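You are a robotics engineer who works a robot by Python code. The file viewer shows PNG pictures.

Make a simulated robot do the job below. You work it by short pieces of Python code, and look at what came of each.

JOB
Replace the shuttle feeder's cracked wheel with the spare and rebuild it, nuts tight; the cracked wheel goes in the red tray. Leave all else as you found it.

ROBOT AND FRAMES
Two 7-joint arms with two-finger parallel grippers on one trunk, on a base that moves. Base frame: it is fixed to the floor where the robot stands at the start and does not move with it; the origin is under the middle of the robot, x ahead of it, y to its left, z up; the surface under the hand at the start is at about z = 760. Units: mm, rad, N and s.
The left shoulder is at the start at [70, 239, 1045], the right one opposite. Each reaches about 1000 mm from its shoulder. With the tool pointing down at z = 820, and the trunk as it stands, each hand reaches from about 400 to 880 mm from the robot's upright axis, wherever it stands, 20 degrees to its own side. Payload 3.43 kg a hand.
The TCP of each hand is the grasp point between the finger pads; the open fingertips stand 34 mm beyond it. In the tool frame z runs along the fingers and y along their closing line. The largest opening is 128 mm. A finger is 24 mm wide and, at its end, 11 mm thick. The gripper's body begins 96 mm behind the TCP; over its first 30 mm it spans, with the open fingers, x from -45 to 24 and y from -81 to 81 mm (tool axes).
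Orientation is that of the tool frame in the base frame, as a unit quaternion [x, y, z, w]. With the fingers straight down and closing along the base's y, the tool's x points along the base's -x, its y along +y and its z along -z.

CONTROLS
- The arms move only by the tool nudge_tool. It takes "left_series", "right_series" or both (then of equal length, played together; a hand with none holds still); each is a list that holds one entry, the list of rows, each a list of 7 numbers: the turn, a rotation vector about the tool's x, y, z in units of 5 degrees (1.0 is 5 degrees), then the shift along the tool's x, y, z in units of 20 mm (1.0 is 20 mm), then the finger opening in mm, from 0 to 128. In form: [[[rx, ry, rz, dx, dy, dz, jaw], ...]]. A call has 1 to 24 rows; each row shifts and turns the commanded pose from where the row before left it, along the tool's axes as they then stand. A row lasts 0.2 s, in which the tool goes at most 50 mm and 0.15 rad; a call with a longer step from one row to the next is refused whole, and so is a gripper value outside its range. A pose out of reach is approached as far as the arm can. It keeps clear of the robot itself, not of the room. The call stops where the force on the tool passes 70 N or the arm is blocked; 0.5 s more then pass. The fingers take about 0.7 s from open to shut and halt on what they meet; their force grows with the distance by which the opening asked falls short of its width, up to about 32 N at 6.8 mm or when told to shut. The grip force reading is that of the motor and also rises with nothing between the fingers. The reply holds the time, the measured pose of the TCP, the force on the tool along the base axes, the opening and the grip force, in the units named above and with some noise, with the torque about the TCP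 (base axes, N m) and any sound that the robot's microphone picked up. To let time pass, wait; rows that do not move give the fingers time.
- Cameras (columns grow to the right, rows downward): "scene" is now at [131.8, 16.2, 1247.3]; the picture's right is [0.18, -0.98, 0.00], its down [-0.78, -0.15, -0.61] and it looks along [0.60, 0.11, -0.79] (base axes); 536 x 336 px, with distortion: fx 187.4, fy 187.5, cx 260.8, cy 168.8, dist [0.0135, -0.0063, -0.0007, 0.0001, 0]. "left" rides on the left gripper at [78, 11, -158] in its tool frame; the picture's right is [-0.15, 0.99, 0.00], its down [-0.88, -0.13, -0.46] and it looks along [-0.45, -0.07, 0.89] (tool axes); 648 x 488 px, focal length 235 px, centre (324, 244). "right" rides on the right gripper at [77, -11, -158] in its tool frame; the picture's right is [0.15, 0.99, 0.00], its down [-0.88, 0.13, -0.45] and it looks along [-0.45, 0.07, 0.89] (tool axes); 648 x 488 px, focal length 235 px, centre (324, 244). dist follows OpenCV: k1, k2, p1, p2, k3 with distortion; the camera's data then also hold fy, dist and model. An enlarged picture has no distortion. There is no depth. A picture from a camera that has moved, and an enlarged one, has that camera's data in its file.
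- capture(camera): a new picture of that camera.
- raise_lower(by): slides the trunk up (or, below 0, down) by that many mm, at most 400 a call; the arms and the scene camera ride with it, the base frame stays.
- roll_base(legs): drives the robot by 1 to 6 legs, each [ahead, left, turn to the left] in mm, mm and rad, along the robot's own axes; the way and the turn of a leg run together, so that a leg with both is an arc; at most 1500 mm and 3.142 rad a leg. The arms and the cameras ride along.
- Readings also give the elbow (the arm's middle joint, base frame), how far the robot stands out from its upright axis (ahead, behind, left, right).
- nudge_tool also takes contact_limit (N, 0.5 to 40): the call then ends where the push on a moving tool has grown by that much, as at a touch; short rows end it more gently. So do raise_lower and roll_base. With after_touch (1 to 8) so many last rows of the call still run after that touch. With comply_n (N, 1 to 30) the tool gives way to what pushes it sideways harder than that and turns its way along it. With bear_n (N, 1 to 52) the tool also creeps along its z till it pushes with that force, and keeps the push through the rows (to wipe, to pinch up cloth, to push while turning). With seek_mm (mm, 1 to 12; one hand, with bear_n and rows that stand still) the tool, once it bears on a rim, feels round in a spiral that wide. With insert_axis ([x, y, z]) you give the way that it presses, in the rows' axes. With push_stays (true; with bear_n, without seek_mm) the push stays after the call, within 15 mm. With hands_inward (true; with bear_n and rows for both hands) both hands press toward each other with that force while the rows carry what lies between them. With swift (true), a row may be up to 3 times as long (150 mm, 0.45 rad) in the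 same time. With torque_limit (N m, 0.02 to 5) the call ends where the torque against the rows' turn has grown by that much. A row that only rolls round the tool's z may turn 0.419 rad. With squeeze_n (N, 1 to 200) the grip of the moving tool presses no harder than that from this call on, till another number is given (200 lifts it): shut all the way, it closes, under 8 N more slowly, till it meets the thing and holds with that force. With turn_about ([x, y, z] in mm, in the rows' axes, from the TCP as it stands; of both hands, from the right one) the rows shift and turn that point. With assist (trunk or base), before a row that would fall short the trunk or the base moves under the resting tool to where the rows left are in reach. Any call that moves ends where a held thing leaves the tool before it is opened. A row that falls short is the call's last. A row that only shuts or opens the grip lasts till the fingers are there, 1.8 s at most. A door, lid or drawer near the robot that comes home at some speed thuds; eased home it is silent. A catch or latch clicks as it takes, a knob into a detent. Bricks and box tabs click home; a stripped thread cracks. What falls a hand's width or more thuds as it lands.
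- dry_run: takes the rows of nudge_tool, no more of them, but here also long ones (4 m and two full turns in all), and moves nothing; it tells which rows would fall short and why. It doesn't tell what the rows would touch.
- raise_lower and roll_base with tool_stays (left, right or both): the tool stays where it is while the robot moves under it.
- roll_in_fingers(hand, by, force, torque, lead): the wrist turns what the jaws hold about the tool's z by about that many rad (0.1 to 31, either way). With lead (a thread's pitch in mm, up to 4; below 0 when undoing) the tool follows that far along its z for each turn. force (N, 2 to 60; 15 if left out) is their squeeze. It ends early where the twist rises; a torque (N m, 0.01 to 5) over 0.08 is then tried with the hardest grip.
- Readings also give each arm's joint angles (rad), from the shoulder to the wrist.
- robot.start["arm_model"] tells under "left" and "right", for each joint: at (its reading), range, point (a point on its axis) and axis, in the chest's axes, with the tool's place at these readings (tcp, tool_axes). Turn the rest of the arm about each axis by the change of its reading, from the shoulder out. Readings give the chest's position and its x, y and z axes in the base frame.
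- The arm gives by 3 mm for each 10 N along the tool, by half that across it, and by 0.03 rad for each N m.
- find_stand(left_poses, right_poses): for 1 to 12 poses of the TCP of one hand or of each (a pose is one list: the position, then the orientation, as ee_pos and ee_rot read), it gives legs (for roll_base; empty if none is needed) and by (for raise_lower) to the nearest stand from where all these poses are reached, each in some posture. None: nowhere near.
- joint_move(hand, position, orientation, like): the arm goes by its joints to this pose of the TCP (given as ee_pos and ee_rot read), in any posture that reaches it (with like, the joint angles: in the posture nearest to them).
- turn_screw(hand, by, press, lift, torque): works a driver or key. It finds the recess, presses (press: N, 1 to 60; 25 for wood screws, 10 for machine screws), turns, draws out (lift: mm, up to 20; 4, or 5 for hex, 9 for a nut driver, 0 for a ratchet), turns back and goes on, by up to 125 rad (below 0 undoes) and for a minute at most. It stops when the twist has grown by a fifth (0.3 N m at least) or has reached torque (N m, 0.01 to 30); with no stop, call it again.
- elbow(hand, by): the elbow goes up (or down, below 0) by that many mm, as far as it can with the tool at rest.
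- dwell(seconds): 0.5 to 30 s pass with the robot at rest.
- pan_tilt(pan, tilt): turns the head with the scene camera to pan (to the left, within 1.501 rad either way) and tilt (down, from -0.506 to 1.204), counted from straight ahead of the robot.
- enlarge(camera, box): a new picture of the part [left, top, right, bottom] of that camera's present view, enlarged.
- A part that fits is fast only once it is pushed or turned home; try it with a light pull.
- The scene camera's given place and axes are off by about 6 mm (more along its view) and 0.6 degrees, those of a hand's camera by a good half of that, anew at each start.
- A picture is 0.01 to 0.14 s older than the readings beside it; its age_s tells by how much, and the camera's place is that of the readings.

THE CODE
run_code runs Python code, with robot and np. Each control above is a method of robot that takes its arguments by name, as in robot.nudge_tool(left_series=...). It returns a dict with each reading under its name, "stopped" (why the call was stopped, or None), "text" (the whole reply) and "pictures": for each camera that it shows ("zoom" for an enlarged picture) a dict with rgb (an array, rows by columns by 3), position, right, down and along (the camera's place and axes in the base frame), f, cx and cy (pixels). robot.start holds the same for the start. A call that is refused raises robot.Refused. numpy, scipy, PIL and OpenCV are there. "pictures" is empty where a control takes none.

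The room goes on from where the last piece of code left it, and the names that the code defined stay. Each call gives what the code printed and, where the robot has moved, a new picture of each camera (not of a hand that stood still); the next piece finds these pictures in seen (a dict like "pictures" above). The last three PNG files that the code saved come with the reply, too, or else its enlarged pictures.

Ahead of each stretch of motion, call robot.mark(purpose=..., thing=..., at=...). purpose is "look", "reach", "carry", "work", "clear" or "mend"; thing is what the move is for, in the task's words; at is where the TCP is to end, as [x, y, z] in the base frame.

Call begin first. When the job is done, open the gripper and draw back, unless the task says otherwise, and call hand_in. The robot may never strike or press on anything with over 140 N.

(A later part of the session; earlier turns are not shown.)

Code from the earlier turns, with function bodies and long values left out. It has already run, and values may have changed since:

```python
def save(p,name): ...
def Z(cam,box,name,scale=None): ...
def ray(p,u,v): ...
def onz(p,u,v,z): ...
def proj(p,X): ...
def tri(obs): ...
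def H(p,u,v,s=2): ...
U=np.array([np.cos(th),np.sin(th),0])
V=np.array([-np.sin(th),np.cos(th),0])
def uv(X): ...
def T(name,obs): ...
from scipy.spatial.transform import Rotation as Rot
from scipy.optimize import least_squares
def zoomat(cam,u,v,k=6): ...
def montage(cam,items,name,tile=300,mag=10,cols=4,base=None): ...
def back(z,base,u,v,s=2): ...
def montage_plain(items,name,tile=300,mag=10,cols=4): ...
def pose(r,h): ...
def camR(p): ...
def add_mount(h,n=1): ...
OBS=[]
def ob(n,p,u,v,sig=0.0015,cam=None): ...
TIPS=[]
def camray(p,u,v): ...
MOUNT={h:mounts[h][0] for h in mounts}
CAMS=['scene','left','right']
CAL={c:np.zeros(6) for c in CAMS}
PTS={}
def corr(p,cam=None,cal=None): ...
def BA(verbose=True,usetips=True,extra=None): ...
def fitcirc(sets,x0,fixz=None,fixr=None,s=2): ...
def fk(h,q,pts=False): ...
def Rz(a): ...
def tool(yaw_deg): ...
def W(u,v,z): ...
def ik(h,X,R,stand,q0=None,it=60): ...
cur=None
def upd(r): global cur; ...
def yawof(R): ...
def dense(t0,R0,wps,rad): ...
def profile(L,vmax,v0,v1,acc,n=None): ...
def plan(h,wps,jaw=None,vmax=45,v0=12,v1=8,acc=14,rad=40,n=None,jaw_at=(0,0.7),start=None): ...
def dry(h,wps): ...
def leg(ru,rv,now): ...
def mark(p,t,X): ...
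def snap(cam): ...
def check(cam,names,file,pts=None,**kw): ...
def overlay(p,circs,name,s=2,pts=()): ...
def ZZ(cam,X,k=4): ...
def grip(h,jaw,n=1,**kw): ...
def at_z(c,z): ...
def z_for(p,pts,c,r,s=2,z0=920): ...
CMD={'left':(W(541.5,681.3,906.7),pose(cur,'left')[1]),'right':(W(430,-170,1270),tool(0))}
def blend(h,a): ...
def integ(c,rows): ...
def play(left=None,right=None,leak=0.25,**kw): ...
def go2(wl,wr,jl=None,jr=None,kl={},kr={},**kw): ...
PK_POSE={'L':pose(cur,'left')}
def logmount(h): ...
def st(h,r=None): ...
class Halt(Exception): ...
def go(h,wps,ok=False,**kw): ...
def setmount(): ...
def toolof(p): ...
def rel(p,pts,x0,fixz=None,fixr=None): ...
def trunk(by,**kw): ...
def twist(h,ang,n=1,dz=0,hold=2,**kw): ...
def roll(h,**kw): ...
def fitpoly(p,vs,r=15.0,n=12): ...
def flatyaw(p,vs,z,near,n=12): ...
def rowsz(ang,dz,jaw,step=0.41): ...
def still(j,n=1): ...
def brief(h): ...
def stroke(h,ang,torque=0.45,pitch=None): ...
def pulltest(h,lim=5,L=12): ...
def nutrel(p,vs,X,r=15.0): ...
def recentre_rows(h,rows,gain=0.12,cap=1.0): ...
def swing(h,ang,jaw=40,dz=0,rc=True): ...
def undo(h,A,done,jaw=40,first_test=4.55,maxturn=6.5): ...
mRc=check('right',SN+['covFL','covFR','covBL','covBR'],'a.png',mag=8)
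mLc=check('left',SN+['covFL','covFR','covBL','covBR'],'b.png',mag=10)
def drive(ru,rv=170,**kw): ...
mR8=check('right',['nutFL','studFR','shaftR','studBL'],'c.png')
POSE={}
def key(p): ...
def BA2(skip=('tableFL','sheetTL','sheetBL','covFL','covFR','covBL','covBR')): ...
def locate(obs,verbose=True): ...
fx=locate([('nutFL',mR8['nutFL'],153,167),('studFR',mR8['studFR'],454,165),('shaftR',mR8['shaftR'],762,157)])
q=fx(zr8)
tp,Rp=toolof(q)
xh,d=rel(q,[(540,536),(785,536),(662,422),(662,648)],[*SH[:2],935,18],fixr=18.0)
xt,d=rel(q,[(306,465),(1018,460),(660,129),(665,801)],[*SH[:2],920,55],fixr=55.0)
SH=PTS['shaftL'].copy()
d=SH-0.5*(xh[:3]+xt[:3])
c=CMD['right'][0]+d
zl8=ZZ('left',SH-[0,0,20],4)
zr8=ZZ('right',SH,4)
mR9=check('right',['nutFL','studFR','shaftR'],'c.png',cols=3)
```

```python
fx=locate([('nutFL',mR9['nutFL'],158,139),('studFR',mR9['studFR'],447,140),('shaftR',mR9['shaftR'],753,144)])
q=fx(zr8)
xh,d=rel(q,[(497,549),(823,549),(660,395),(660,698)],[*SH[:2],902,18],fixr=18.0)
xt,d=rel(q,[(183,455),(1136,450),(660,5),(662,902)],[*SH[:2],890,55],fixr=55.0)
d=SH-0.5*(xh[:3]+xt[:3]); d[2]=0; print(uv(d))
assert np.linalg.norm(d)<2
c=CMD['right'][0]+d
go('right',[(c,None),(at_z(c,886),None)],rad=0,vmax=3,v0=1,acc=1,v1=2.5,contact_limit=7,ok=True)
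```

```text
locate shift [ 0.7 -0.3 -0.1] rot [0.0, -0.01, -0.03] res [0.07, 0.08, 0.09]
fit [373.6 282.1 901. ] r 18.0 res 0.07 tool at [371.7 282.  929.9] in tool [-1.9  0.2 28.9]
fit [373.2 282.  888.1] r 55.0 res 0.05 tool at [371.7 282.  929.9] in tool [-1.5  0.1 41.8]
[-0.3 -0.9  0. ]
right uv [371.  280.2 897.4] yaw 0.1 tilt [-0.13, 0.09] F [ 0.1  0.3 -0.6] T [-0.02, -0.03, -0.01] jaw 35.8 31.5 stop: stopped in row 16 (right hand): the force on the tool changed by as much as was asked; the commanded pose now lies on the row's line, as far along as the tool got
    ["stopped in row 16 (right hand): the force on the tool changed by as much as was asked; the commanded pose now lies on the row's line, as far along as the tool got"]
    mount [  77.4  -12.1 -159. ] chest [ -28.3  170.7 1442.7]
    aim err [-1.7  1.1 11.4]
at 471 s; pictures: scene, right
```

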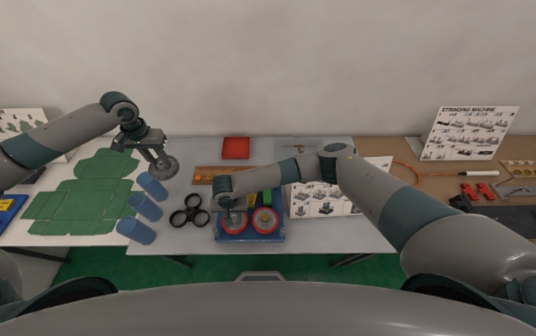

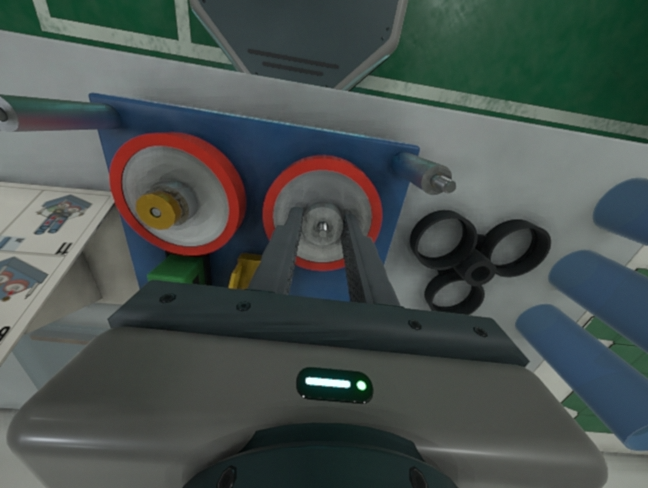

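```python
NW=np.array([*PK_POSE['nutW'][0][:2],778.])
mark('clear','spare wheel',at_z(SH,960))
grip('right',52)
mark('reach','wheel nut',at_z(NW,804))
go('right',[(at_z(CMD['right'][0],1000),None),(at_z(NW,1020),tool(0))],rad=50,jaw=46)
trunk(-130,tool_stays='left')
print(uv(np.array(cur['right_elbow'])),uv(np.array(cur['left_elbow'])))
dry('right',[(at_z(NW,802),tool(0)),(at_z(NW,990),None),(at_z(SH,990),None),(at_z(SH,915),None),(at_z(SH,915),tool(45)),(at_z(SH,915),tool(-70)),(at_z(SH,915),tool(-195))])
go('right',[(at_z(NW,832),tool(0))],vmax=25)
z1=ZZ('right',NW,5); overlay(z1,[[*NW,15]],'a.png')
zl8=ZZ('left',SH-[0,0,20],3.5); overlay(zl8,[],'b.png',pts=[SH])
```

```text
right uv [370.8 280.1 897.2] yaw 0.1 tilt [-0.13, 0.09] F [-0.1  0.2  0.2] T [0.01, -0.04, -0.01] jaw 51.6 0.1 stop: None
    mount [  77.2  -12.  -159.2] chest [ -28.8  170.7 1442.8]
right uv [ 634.7  282.  1020.4] yaw 0.1 tilt [-0.25, 0.07] F [0.4 0.8 0.3] T [0.01, 0.01, -0.01] jaw 45.8 0.0 stop: None
    mount [  78.1  -12.1 -161. ] chest [ -28.1  171.4 1442.7]
    aim err [-0.6  0.7  0.4]
left uv [ 518.4  546.9 1077.9] yaw 0.1 tilt [0.0, 0.0] F [ 0.2  0.6 -4.1] T [0.03, -0.01, -0.02] jaw 35.4 32.4 stop: None
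    mount [  77.4   11.4 -160.9] chest [ -27.6  170.4 1313.1]
right uv [634.6 281.6 890.7] yaw 0.1 tilt [-0.13, 0.09] F [-0.4  0.1 -0.2] T [0.02, 0.01, -0.02] jaw 45.8 0.0 stop: None
    mount [  78.   -12.6 -160.4] chest [ -27.6  170.4 1313.1]
[-788.0, 152.0]
[ 439.3    2.5 1188. ] [ 265.9  761.9 1234.9]
right dry: right hand would fall short: row 7 (row 7: joint 6, 7 at its end (1 is at the shoulder); short by 1.0 mm and 1.99 rad; another posture of the arm reaches the last pose; with assist the robot looks for a place from which the rows are in reach)
right uv [636.2 280.4 831.3] yaw 0.1 tilt [0.0, 0.0] F [-0.2  0.5  0.5] T [0.02, -0.01, 0.04] jaw 45.8 0.0 stop: None
    mount [  77.6  -10.9 -159.7] chest [ -27.6  170.6 1313.1]
    aim err [ 0.9 -0.9 -0.7]
at 478 s; pictures: scene, right, a.png, b.png
```

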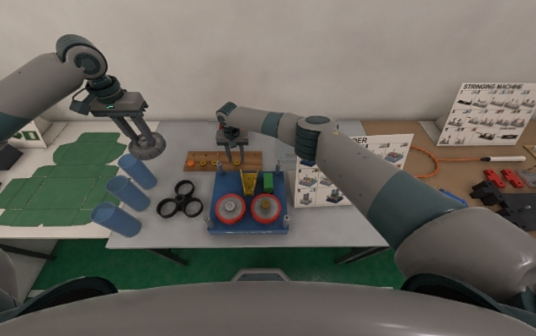

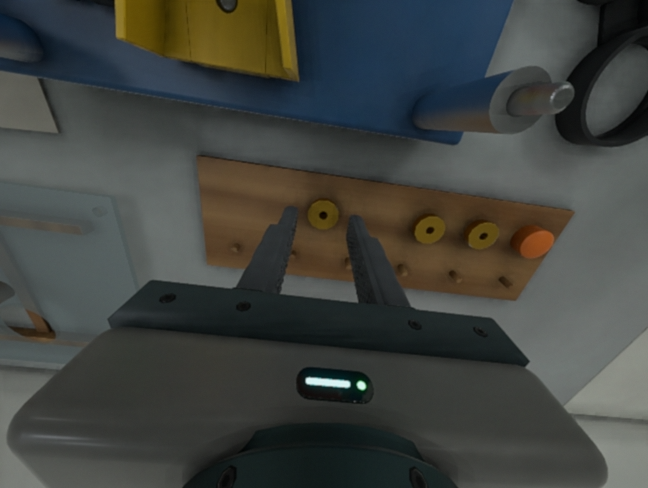

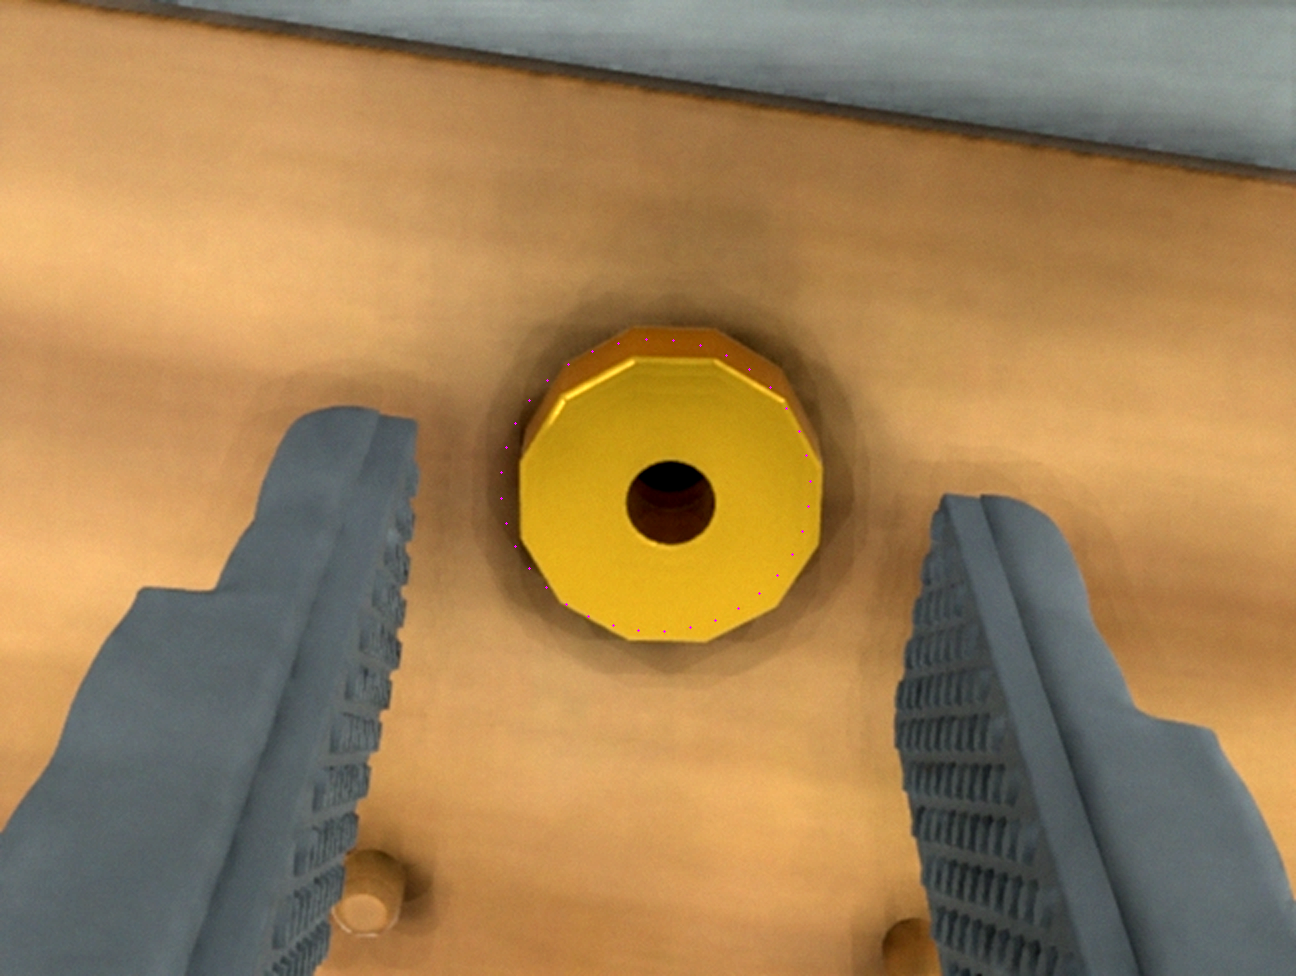

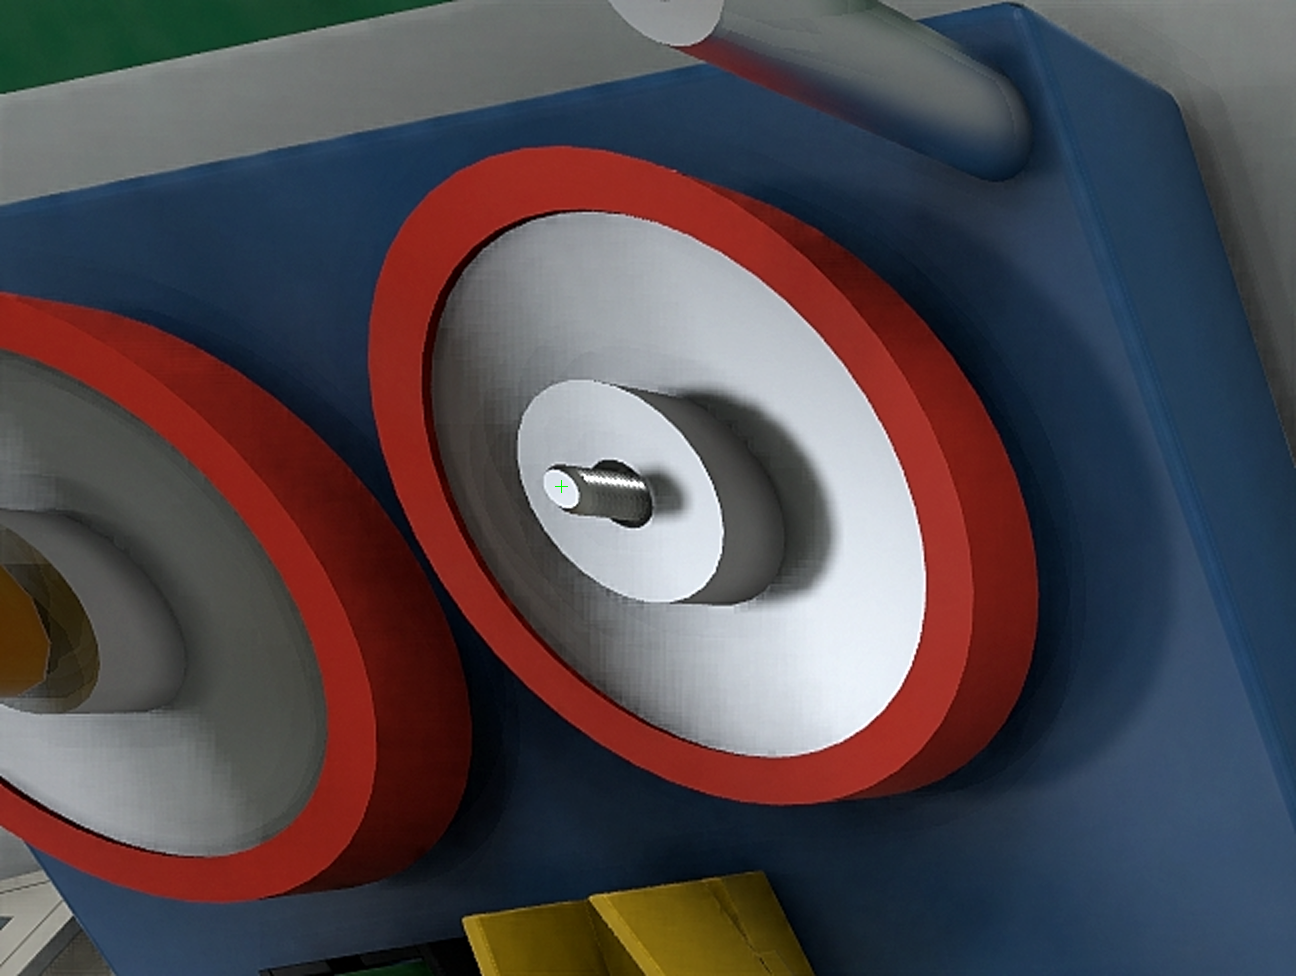

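```python
ob('shaftL',*H(zl8,561,489),0.0015)
vs=[(635,358),(716,359),(785,399),(822,464),(819,543),(777,607),(709,642),(627,639),(559,603),(520,537),(521,460),(563,397)]
x,d=nutrel(z1,vs,NW)
y=flatyaw(z1,vs,x[2],0); print(y)
go('right',[(CMD['right'][0]+[d[0],d[1],d[2]+25],tool(y))],vmax=14,v0=14,v1=4,contact_limit=6)
grip('right',0,1)
tp,Rp=pose(cur,'right')
zn=ZZ('right',tp+Rp@[0,0,25],6); overlay(zn,[],'a.png')
wp=[(at_z(CMD['right'][0],990),tool(30)),(W(480,260,990),tool(120)),(at_z(SH,975),tool(200)),(at_z(SH,932),None)]
dry('right',wp+[(at_z(SH,912),tool(210)),(at_z(SH,912),tool(90)),(at_z(SH,912),tool(-30))])
```

```text
fit [635.9 283.  779.8] r 15.0 res 0.17 tool at [636.3 282.3 831.4] in tool [ 0.4  0.6 51.6]
fit [636.3 283.  779. ] r 15.1 res 0.17 tool at [636.3 282.3 831.4] in tool [ 0.1  0.7 52.5]
7.165130144520224
right uv [634.2 282.3 806. ] yaw 7.3 tilt [0.08, 0.14] F [ 0.2 -0.8 -0.5] T [-0.01, -0.03, 0.02] jaw 45.8 0.0 stop: None
    mount [  76.9  -13.3 -159.6] chest [ -27.7  170.6 1313.1]
    aim err [-1.3  0.5  1.6]
right uv [634.  282.5 805.8] yaw 7.3 tilt [-0.06, 0.22] F [1.5 1.4 0. ] T [-0.04, 0.0, 0.0] jaw 28.0 31.9 stop: None
    mount [  76.7  -13.4 -158.8] chest [ -27.6  170.6 1313.1]
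right dry: every row is in reach
at 481 s; pictures: scene, right, a.png
```

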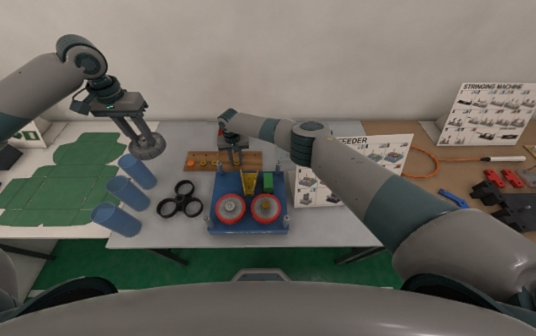

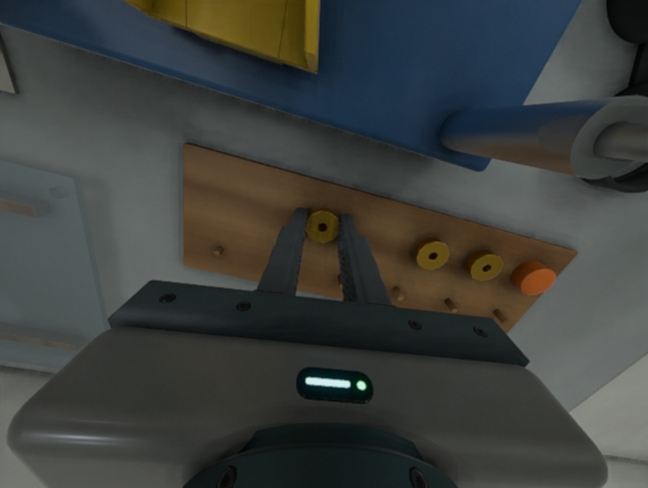

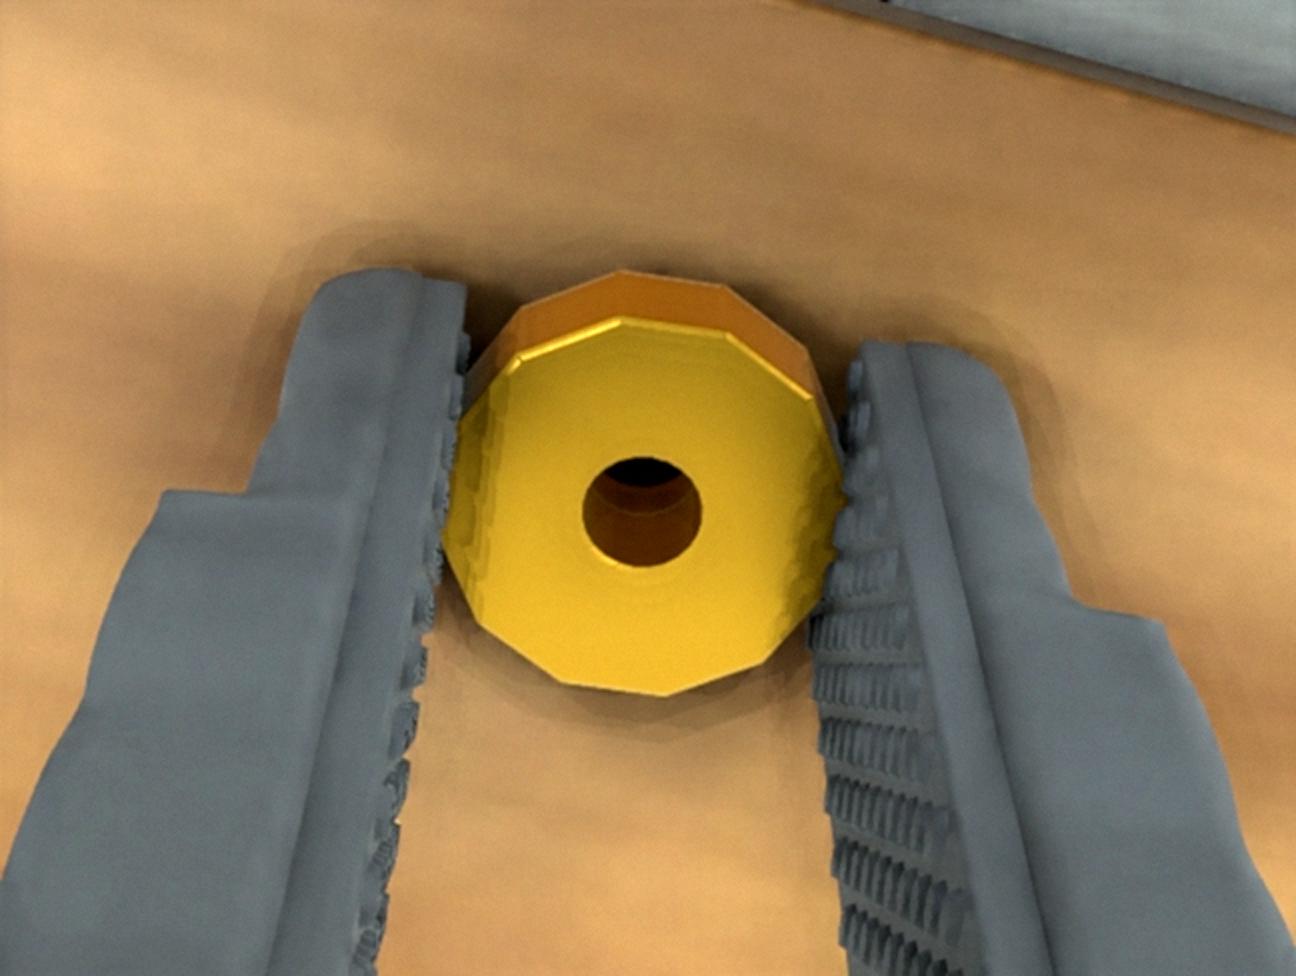

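```python
vs=[(619,317),(726,331),(811,394),(764,662),(666,696),(557,682),(476,620),(441,527),(459,427),(517,357)]
tp,Rp=toolof(zn); xn,dn=rel(zn,vs,[*(tp+Rp@[0,0,25]),15],fixr=15.0); OFFN=Rp.T@dn
mark('carry','wheel nut',at_z(SH,915))
R1=tool(202); o=R1@np.array([OFFN[0],OFFN[1],0])
wp=[(at_z(CMD['right'][0],985),tool(25)),(W(480,260,990),tool(115)),(at_z(SH-o,975),R1),(at_z(SH-o,930),None)]
go('right',wp,rad=[40,50,20],hold=1)
brief('right'); print(uv(np.array(cur['right_elbow'])))
zr9=ZZ('right',SH,3.2); overlay(zr9,[],'a.png',pts=[SH])
zl9=ZZ('left',SH+[0,0,8],6); overlay(zl9,[],'b.png',pts=[SH])
mR9=check('right',['nutFL','studFR','shaftR','studBL'],'c.png')
```

```text
fit [636.1 282.5 778.6] r 15.0 res 0.17 tool at [634.9 281.9 804.9] in tool [-1.3  0.4 26.3]
right uv [373.3 282.3 930.4] yaw -157.9 tilt [0.34, -0.23] F [-0.6  0.3 -1.3] T [-0.01, -0.02, 0.01] jaw 27.9 31.7 stop: None
    mount [  76.4   -9.7 -159.4] chest [ -29.5  171.8 1310.1]
    aim err [-0.8  0.3  0.4]
  t489 [373.3 282.3 930.4] yaw -158 tilt [0.3, -0.2] meanF [-0.6  0.3 -1.3] Tz 0.01 jaw 27.9 elb 1231 j7 -1.583  []
[ 458.5  -39.  1231. ]
at 489 s; pictures: scene, right, a.png, b.png, c.png
```

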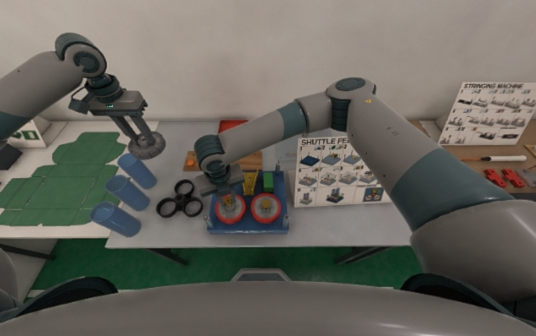

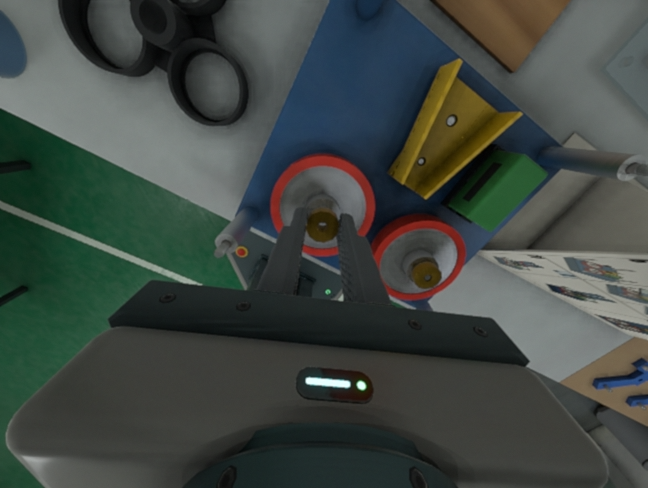

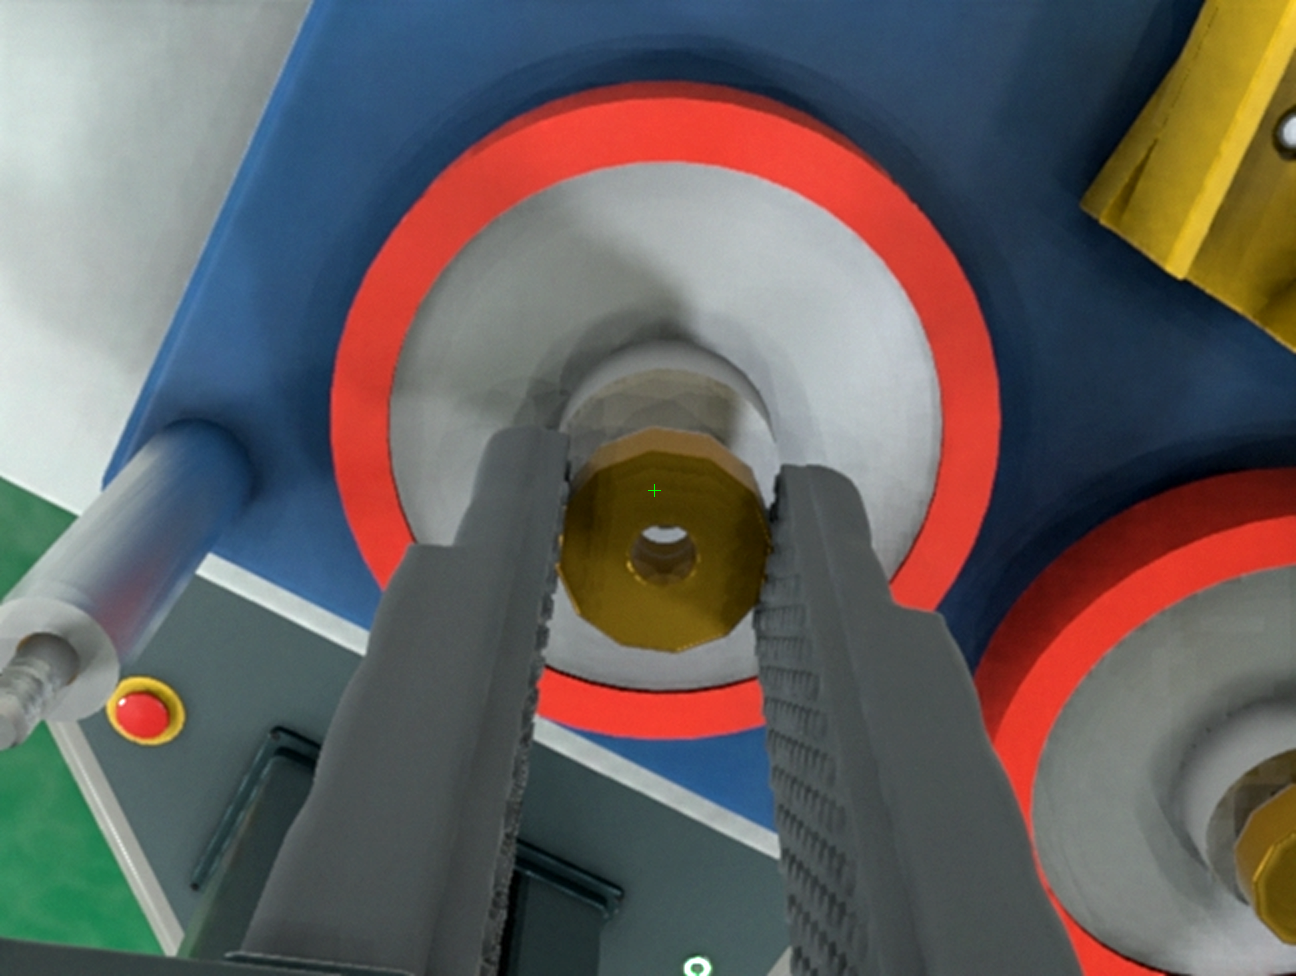

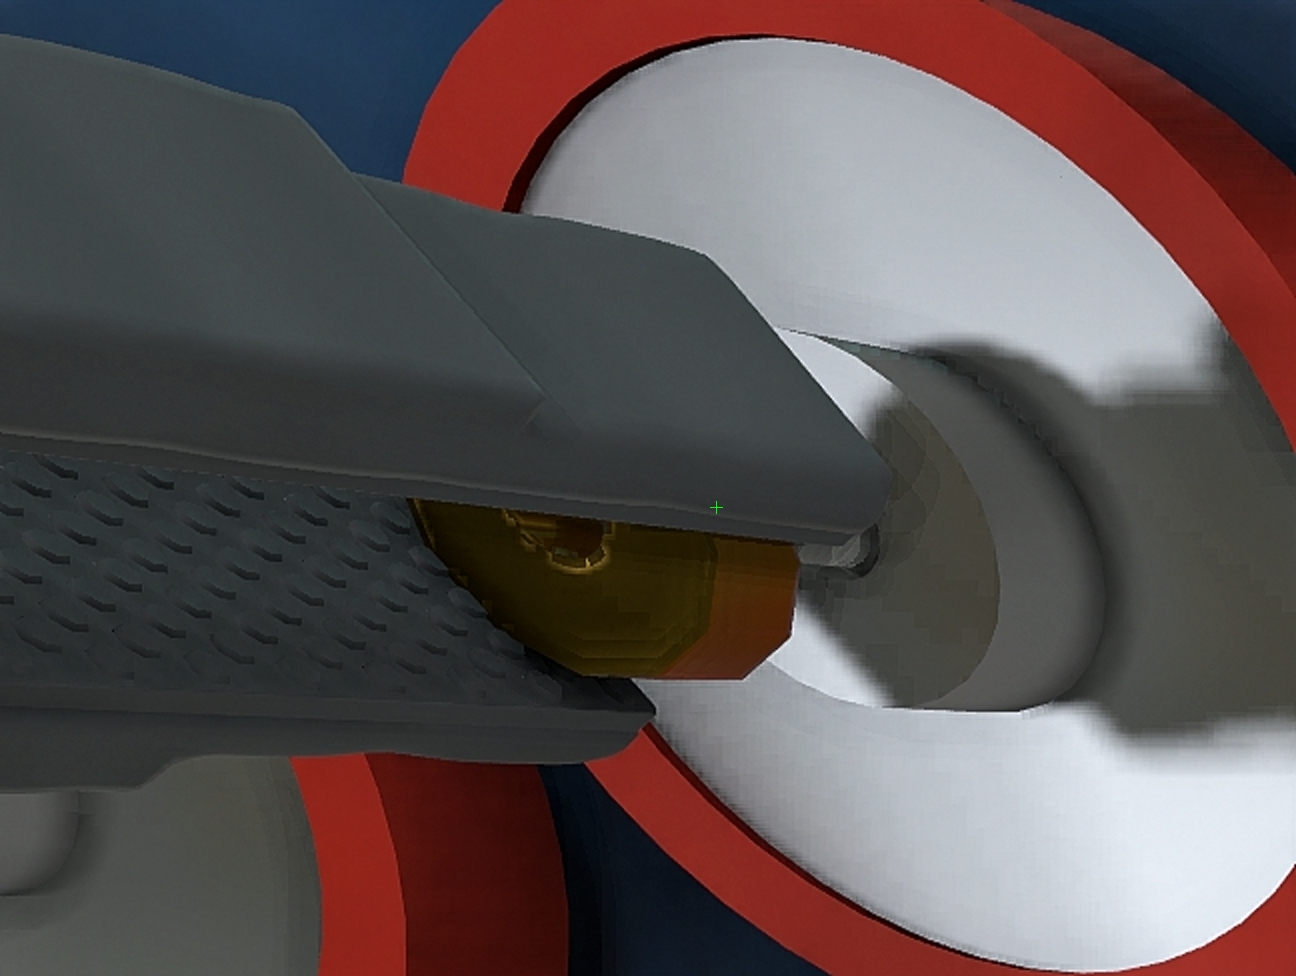

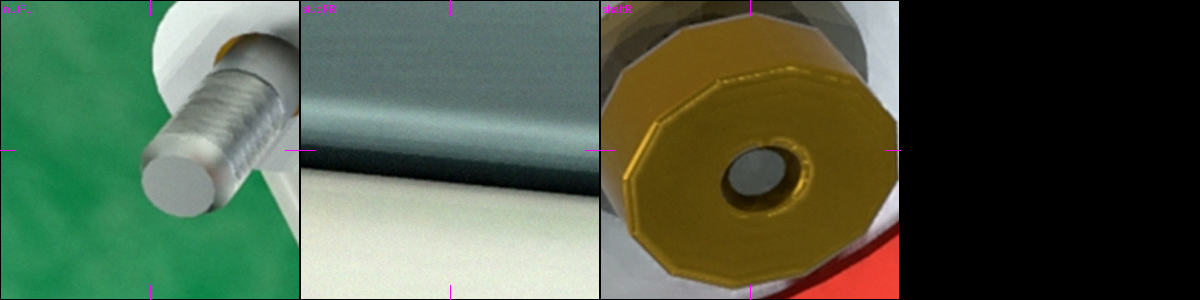

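```python
fx=locate([('nutFL',mR9['nutFL'],178,186),('shaftR',mR9['shaftR'],756,172)])
q=fx(zr9); tp,Rp=toolof(q)
xt,d=rel(q,[(331,412),(1001,412),(666,97),(666,740)],[*SH[:2],855,55],fixr=55.0)
Xn=tp+Rp@(OFFN+[0,0,11]); print('nut bottom',uv(Xn),'shaft',uv(SH))
d=0.6*SH+0.4*xt[:3]-Xn; d[2]=0; print(uv(d))
assert np.linalg.norm(d)<4
c=CMD['right'][0]+d
go('right',[(c+[0,0,-3],tool(202)),(at_z(c,906),None)],rad=1,vmax=2,v0=2,v1=2,contact_limit=4,ok=True)
zr9=ZZ('right',SH,6); overlay(zr9,[],'a.png',pts=[SH])
```

```text
locate shift [2.1 2.9 0.3] rot [-0.01, -0.02, -0.05] res [0.19, 0.11]
fit [372.9 280.5 855.4] r 55.0 res 0.03 tool at [375.4 282.5 930.4] in tool [-3.4  0.7 75. ]
nut bottom [374.6 281.6 893.1] shaft [373.1 281.2 883.5]
[-1.5 -0.7  0. ]
right uv [373.3 281.6 913.6] yaw -158.0 tilt [0.34, -0.23] F [-0.7 -0.3 -0.8] T [-0.05, 0.02, 0.03] jaw 26.9 32.3 stop: stopped in row 11 (right hand): the force on the tool changed by as much as was asked; the commanded pose now lies on the row's line, as far along as the tool got
    ["stopped in row 11 (right hand): the force on the tool changed by as much as was asked; the commanded pose now lies on the row's line, as far along as the tool got"]
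    mount [  75.5   -9.1 -161.2] chest [ -29.4  171.8 1310. ]
    aim err [0.9 0.3 7.6]
at 491 s; pictures: scene, right, a.png
```

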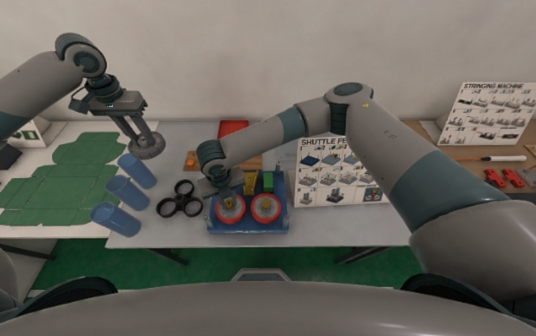

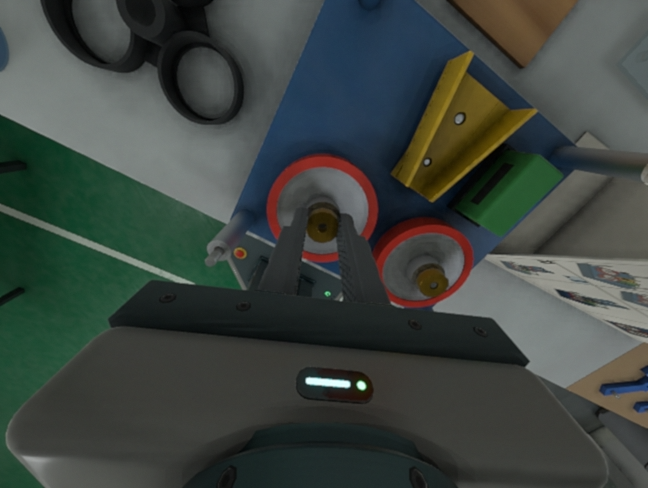

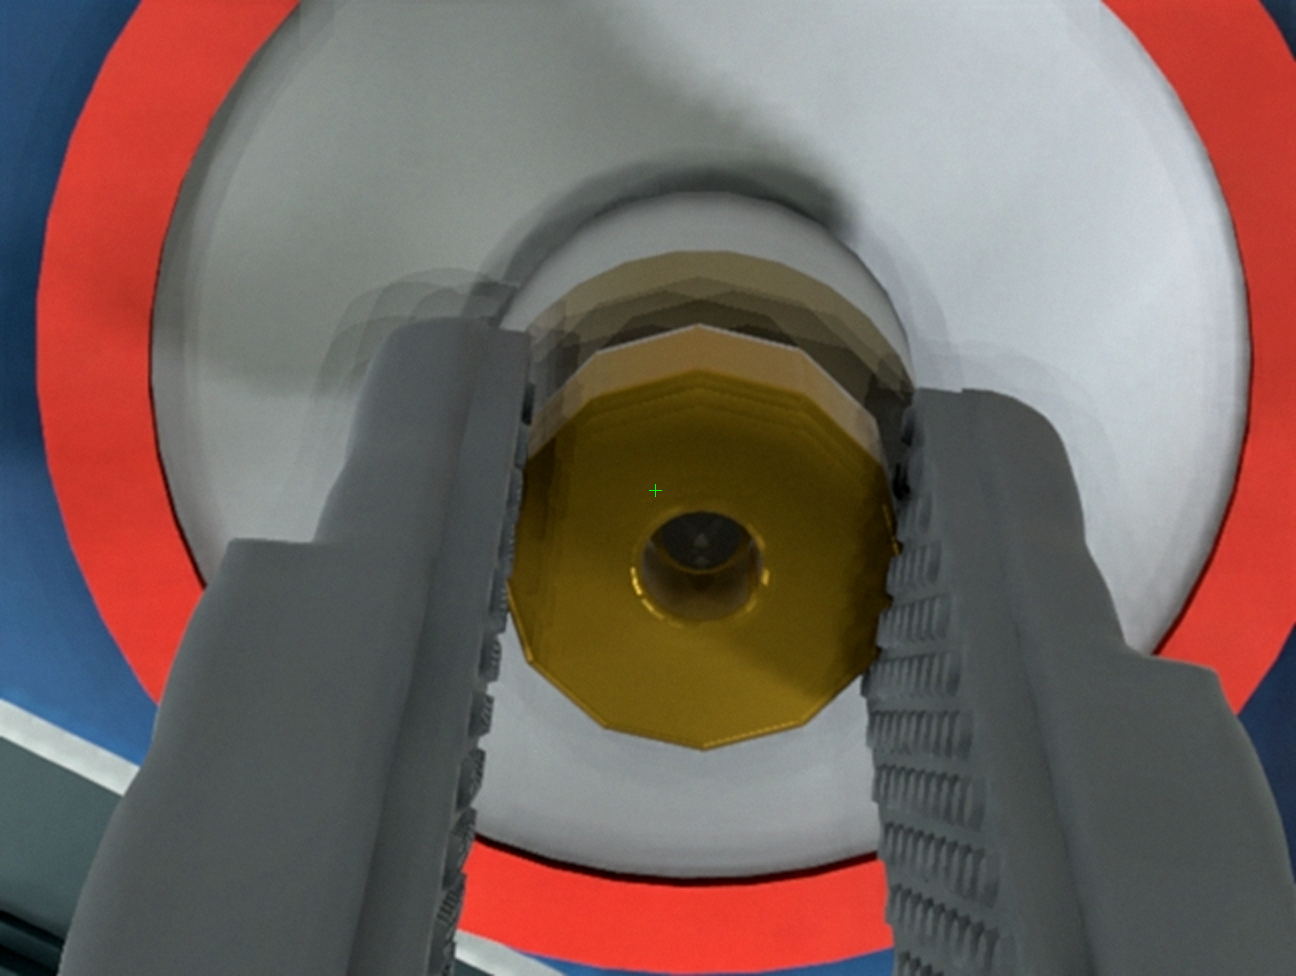

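```python
def rows_about(ang,dz,jaw,P,step=0.41):
    rows=[list(w) for w in rowsz(ang,dz,jaw,step)]; a=ang/len(rows); P=np.array([P[0],P[1],0.]); s=(P-Rz(a)@P)/20
    for w in rows: w[3]=float(s[0]); w[4]=float(s[1])
    return rows
mark('work','wheel nut',at_z(SH,909))
A=np.pi*4/3; PITCH=1.4
r=play(right=[[0,0,0,0,0,1.0/20,0]]+rows_about(A,A/2/np.pi*PITCH,0,OFFN)+still(0,2),leak=0,torque_limit=0.3); brief('right')
zr9=ZZ('right',SH,6); overlay(zr9,[],'a.png',pts=[SH])
if not r['stopped']: print(pulltest('right',lim=4,L=6))
```

```text
t494 [372.4 281.7 914.9] yaw -38 tilt [0.3, -0.4] meanF [ 6.1 -5.3  3.5] Tz 0.03 jaw 26.9 elb 1071 j7 2.41  []
   pull: rose 0.0 held
False
at 495 s; pictures: scene, right, a.png
```

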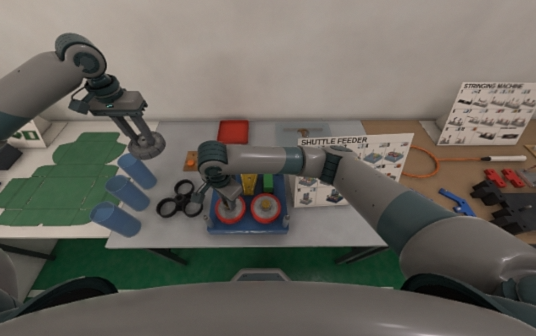

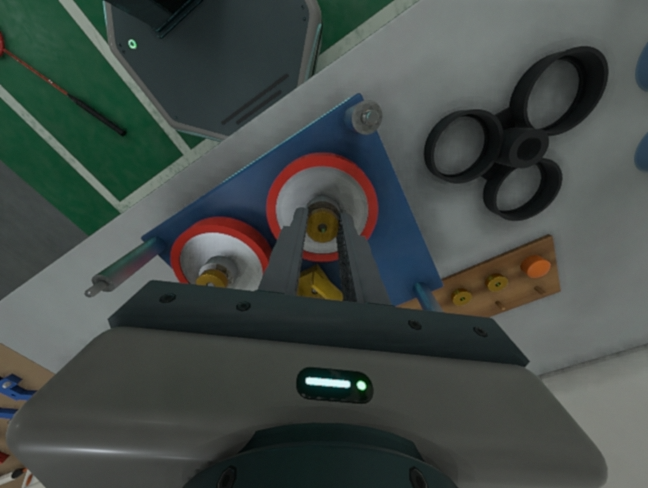

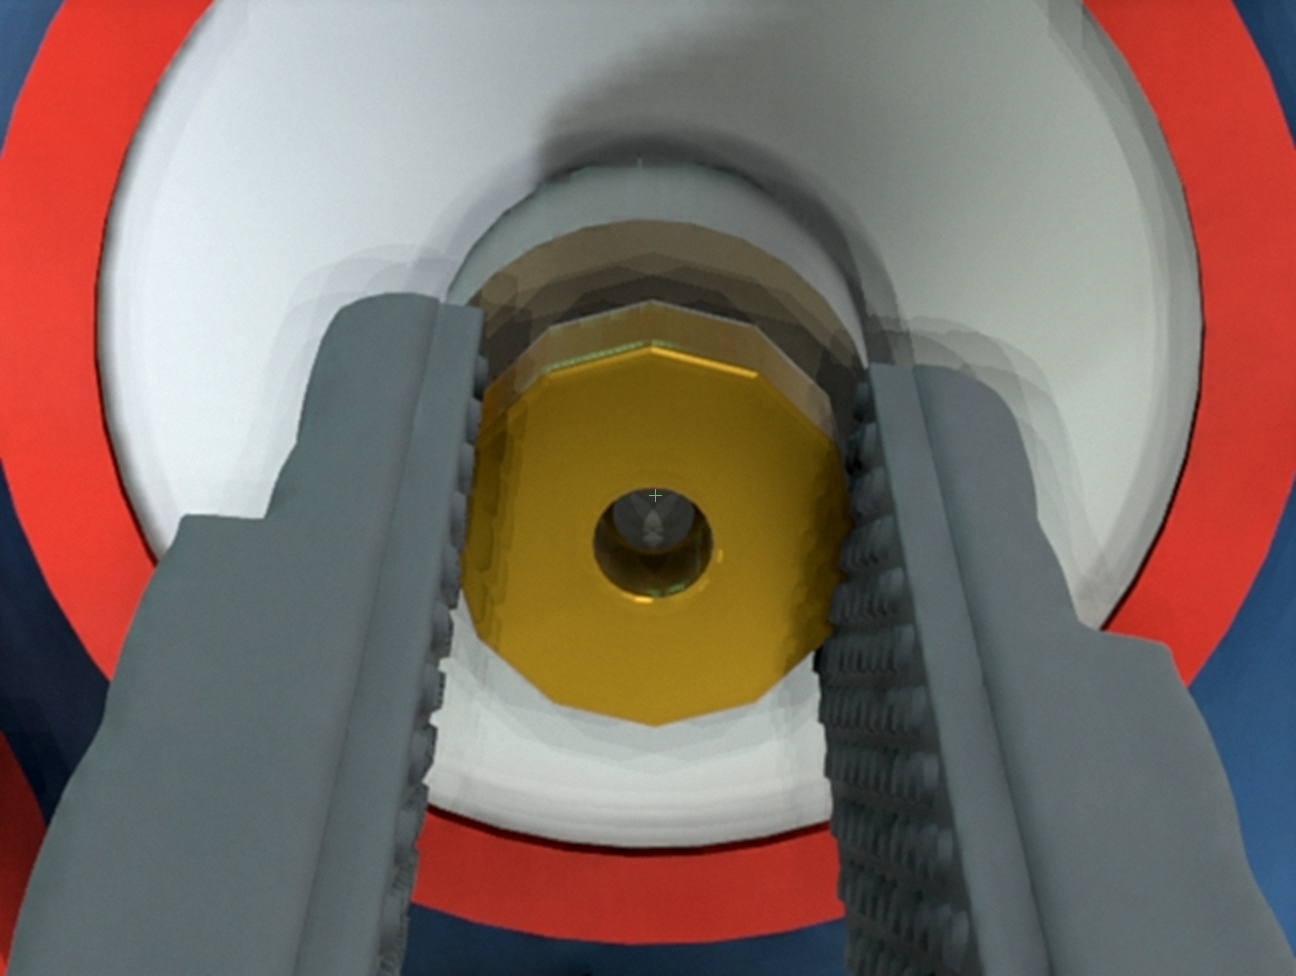

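```python
print(uv(np.array(cur['right_elbow'])))
def swing2(h,ang,shift=None,jaw=40,level=False):
    rows=still(jaw); R=CMD[h][1]; d=np.zeros(3) if shift is None else np.array(shift,float); w=np.zeros(3)
    if level:
        zt=pose(cur,h)[1][:,2]; w=R.T@np.cross(zt,[0,0,-1.]); w[2]=0
    zr_=rowsz(ang,0,jaw); zr_=[list(a) for a in zr_]
    if level: rows=rows+[[*map(float,w/np.radians(5)),*map(float,R.T@d/20),jaw]]
    else: zr_[0][3:6]=[float(a) for a in R.T@d/20]
    r=play(**{h:rows+zr_},leak=0)
    if level: CMD[h]=(CMD[h][0],tool(yawof(CMD[h][1])))
    if r['stopped']: brief(h); raise Halt(r['stopped'])
def fshift(h,gain=0.12,cap=1.2):
    F=np.array(cur.get(h+'_mean force',[0,0,0]),float); F[2]=0
    if np.linalg.norm(F)<2: return np.zeros(3)
    d=F*gain; return d*min(1,cap/np.linalg.norm(d))
def depth(h):
    tp,Rp=pose(cur,h); z=ZZ(h,tp+Rp@[0,0,25],6); return z
Fprev=6.1*U-5.3*V
swing2('right',-A-np.pi/6,shift=CMD['right'][1]@[OFFN[0],OFFN[1],0]+Fprev*0.1,level=True)
turned=A
for i in range(2):
    r=stroke('right',A,torque=0.3); 
    if r['stopped']: break
    turned+=A
    if i==0: swing2('right',-A,fshift('right'))
print(turned/2/np.pi); overlay(depth('right'),[],'a.png')
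```

```text
[ 398.3  -45.4 1074.8]
  t502 [372.8 279.7 913.6] yaw -8 tilt [0.2, 0.1] meanF [3.7 2.5 0.8] Tz 0.04 jaw 27.2 elb 1124 j7 1.972  []
  t510 [371.3 279.7 910.3] yaw -8 tilt [-0.0, 0.2] meanF [-3.2  1.3 -0.1] Tz 0.01 jaw 28.8 elb 1122 j7 1.963  []
2.0
at 510 s; pictures: scene, right, a.png
```

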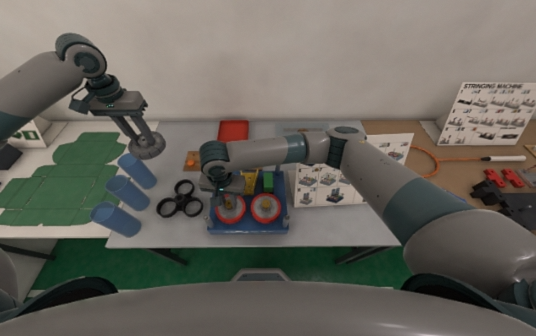

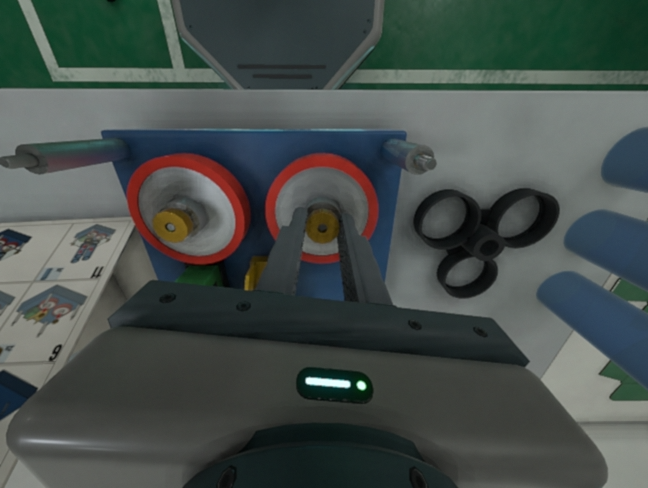

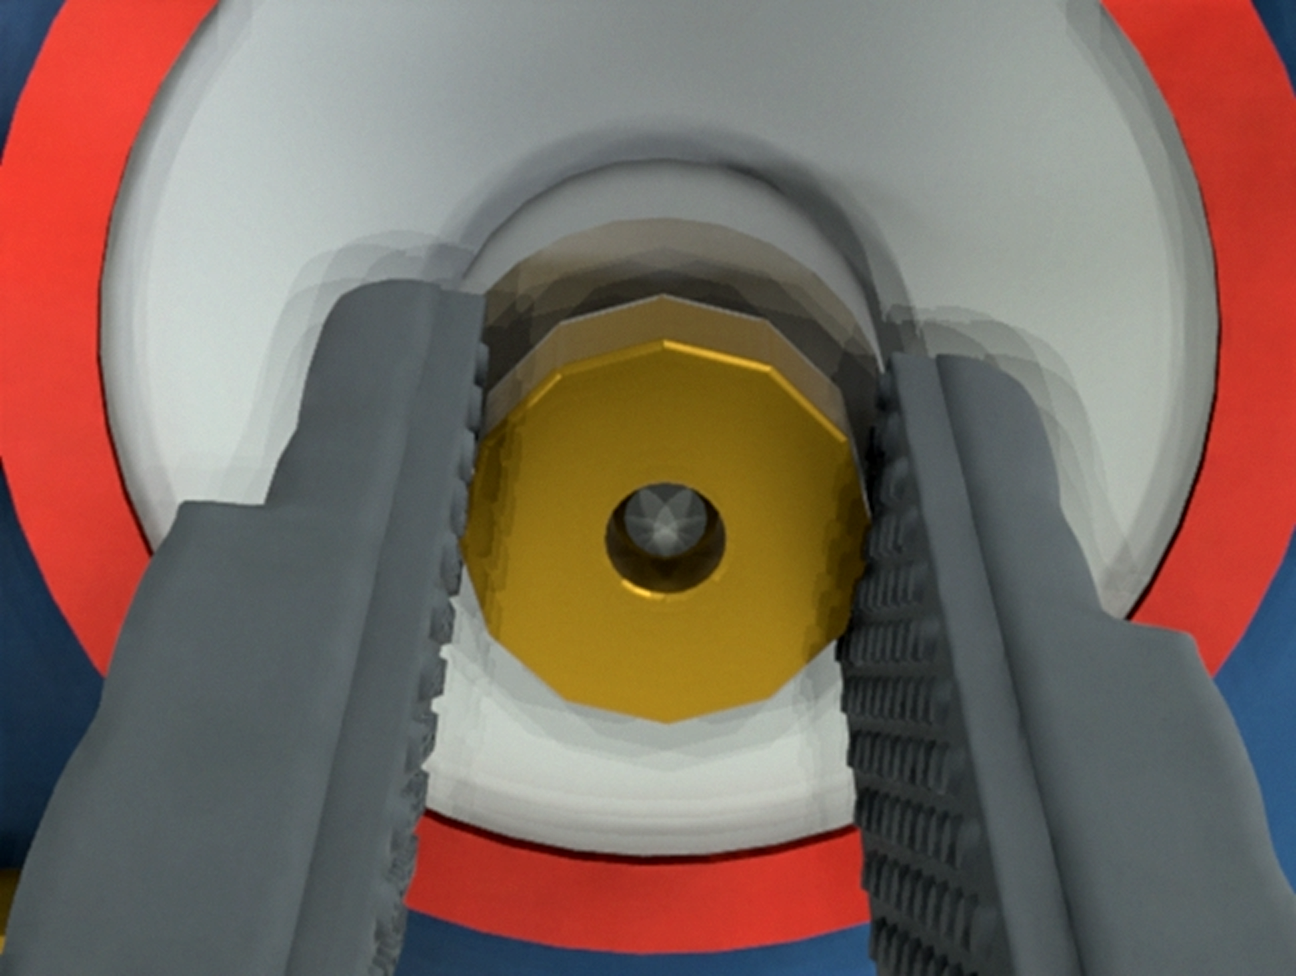

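```python
def stroke(h,ang,torque=0.45,pitch=None,sq=None,step=0.41):
    p=PITCH if pitch is None else pitch
    r=play(**{h:still(0)},leak=0,**({'squeeze_n':sq} if sq else {})); y0=yawof(pose(cur,h)[1])
    r=play(**{h:rowsz(ang,ang/(2*np.pi)*p,0,step)+still(0,2)},leak=0,torque_limit=torque); brief(h)
    r['turn']=np.radians((np.sign(ang)*(y0-yawof(pose(cur,h)[1]))+3)%360-3); return r
def rundown(h,A,turned,maxturn=6.0):
    while turned<maxturn*2*np.pi:
        swing2(h,-A,fshift(h))
        r=stroke(h,A,torque=0.2,sq=15); turned+=r['turn']
        if r['stopped']: print('stopped after turns',turned/2/np.pi); return turned
    print('no stop',turned/2/np.pi); return turned
turned=rundown('right',A,turned,4.6)
print(cur['text']); overlay(depth('right'),[],'a.png')
```

```text
t518 [371.4 281.7 909.8] yaw -8 tilt [-0.2, 0.3] meanF [-0.5  0.   1.1] Tz 0.01 jaw 29.1 elb 1117 j7 1.958  []
  t525 [372.  279.6 909. ] yaw -8 tilt [-0.2, 0.3] meanF [ 0.4 -0.   1.3] Tz 0.03 jaw 27.4 elb 1123 j7 1.967  []
  t533 [373.5 280.7 908. ] yaw -7 tilt [0.0, 0.0] meanF [ 2.  -2.9  0.7] Tz -0.18 jaw 27.5 elb 1126 j7 1.948 stopped in row 13 (right hand): the torque grew by the amount asked; the commanded pose is now the measured one []
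stopped after turns 3.998057942840193
t: 532.9
left_ee_pos: [685.6, 315.2, 1078.4]
left_ee_rot: [0.188, 0.982, -0.001, 0.0]
left_ft_force: [-0.5, -0.6, -2.0]
left_mean force: [-0.18, 0.11, -3.09]
left_wrist_torque: [-0.03, 0.01, -0.01]
left_gripper_width: 35.4
left_finger_force: 31.9
left_joint angles: [1.201, 1.037, -1.052, 1.922, 1.457, -1.815, 0.824]
left_elbow: [532.3, 607.2, 1234.7]
right_ee_pos: [450.9, 122.5, 908.0]
right_ee_rot: [0.25, 0.968, 0.0, 0.0]
right_ft_force: [-2.2, -0.3, 0.6]
right_mean force: [0.78, -3.39, 0.74]
right_wrist_torque: [0.04, -0.01, -0.18]
right_gripper_width: 27.5
right_finger_force: 14.9
right_joint angles: [1.133, 0.04, -1.595, 1.878, 1.134, -1.66, 1.948]
right_elbow: [372.3, -206.9, 1126.9]
right joints allow a turn about the tool's z of: [1.222, -5.061]
trunk travel left (down, up): [-788.0, 152.0]
robot x, y, heading: [32.2, 166.2, -0.378]
stands out: [609.0, 299.0, 680.0, 304.0]
chest position: [36.0, 168.5, 1310.9]
chest axes: [[0.9293, -0.3693, -0.0041], [0.3693, 0.9293, -0.0021], [0.0046, 0.0004, 1.0]]
head pan, tilt: [-0.002, 0.949]
stopped in row 13 (right hand): the torque grew by the amount asked; the commanded pose is now the measured one
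at 533 s; pictures: scene, right, a.png
```

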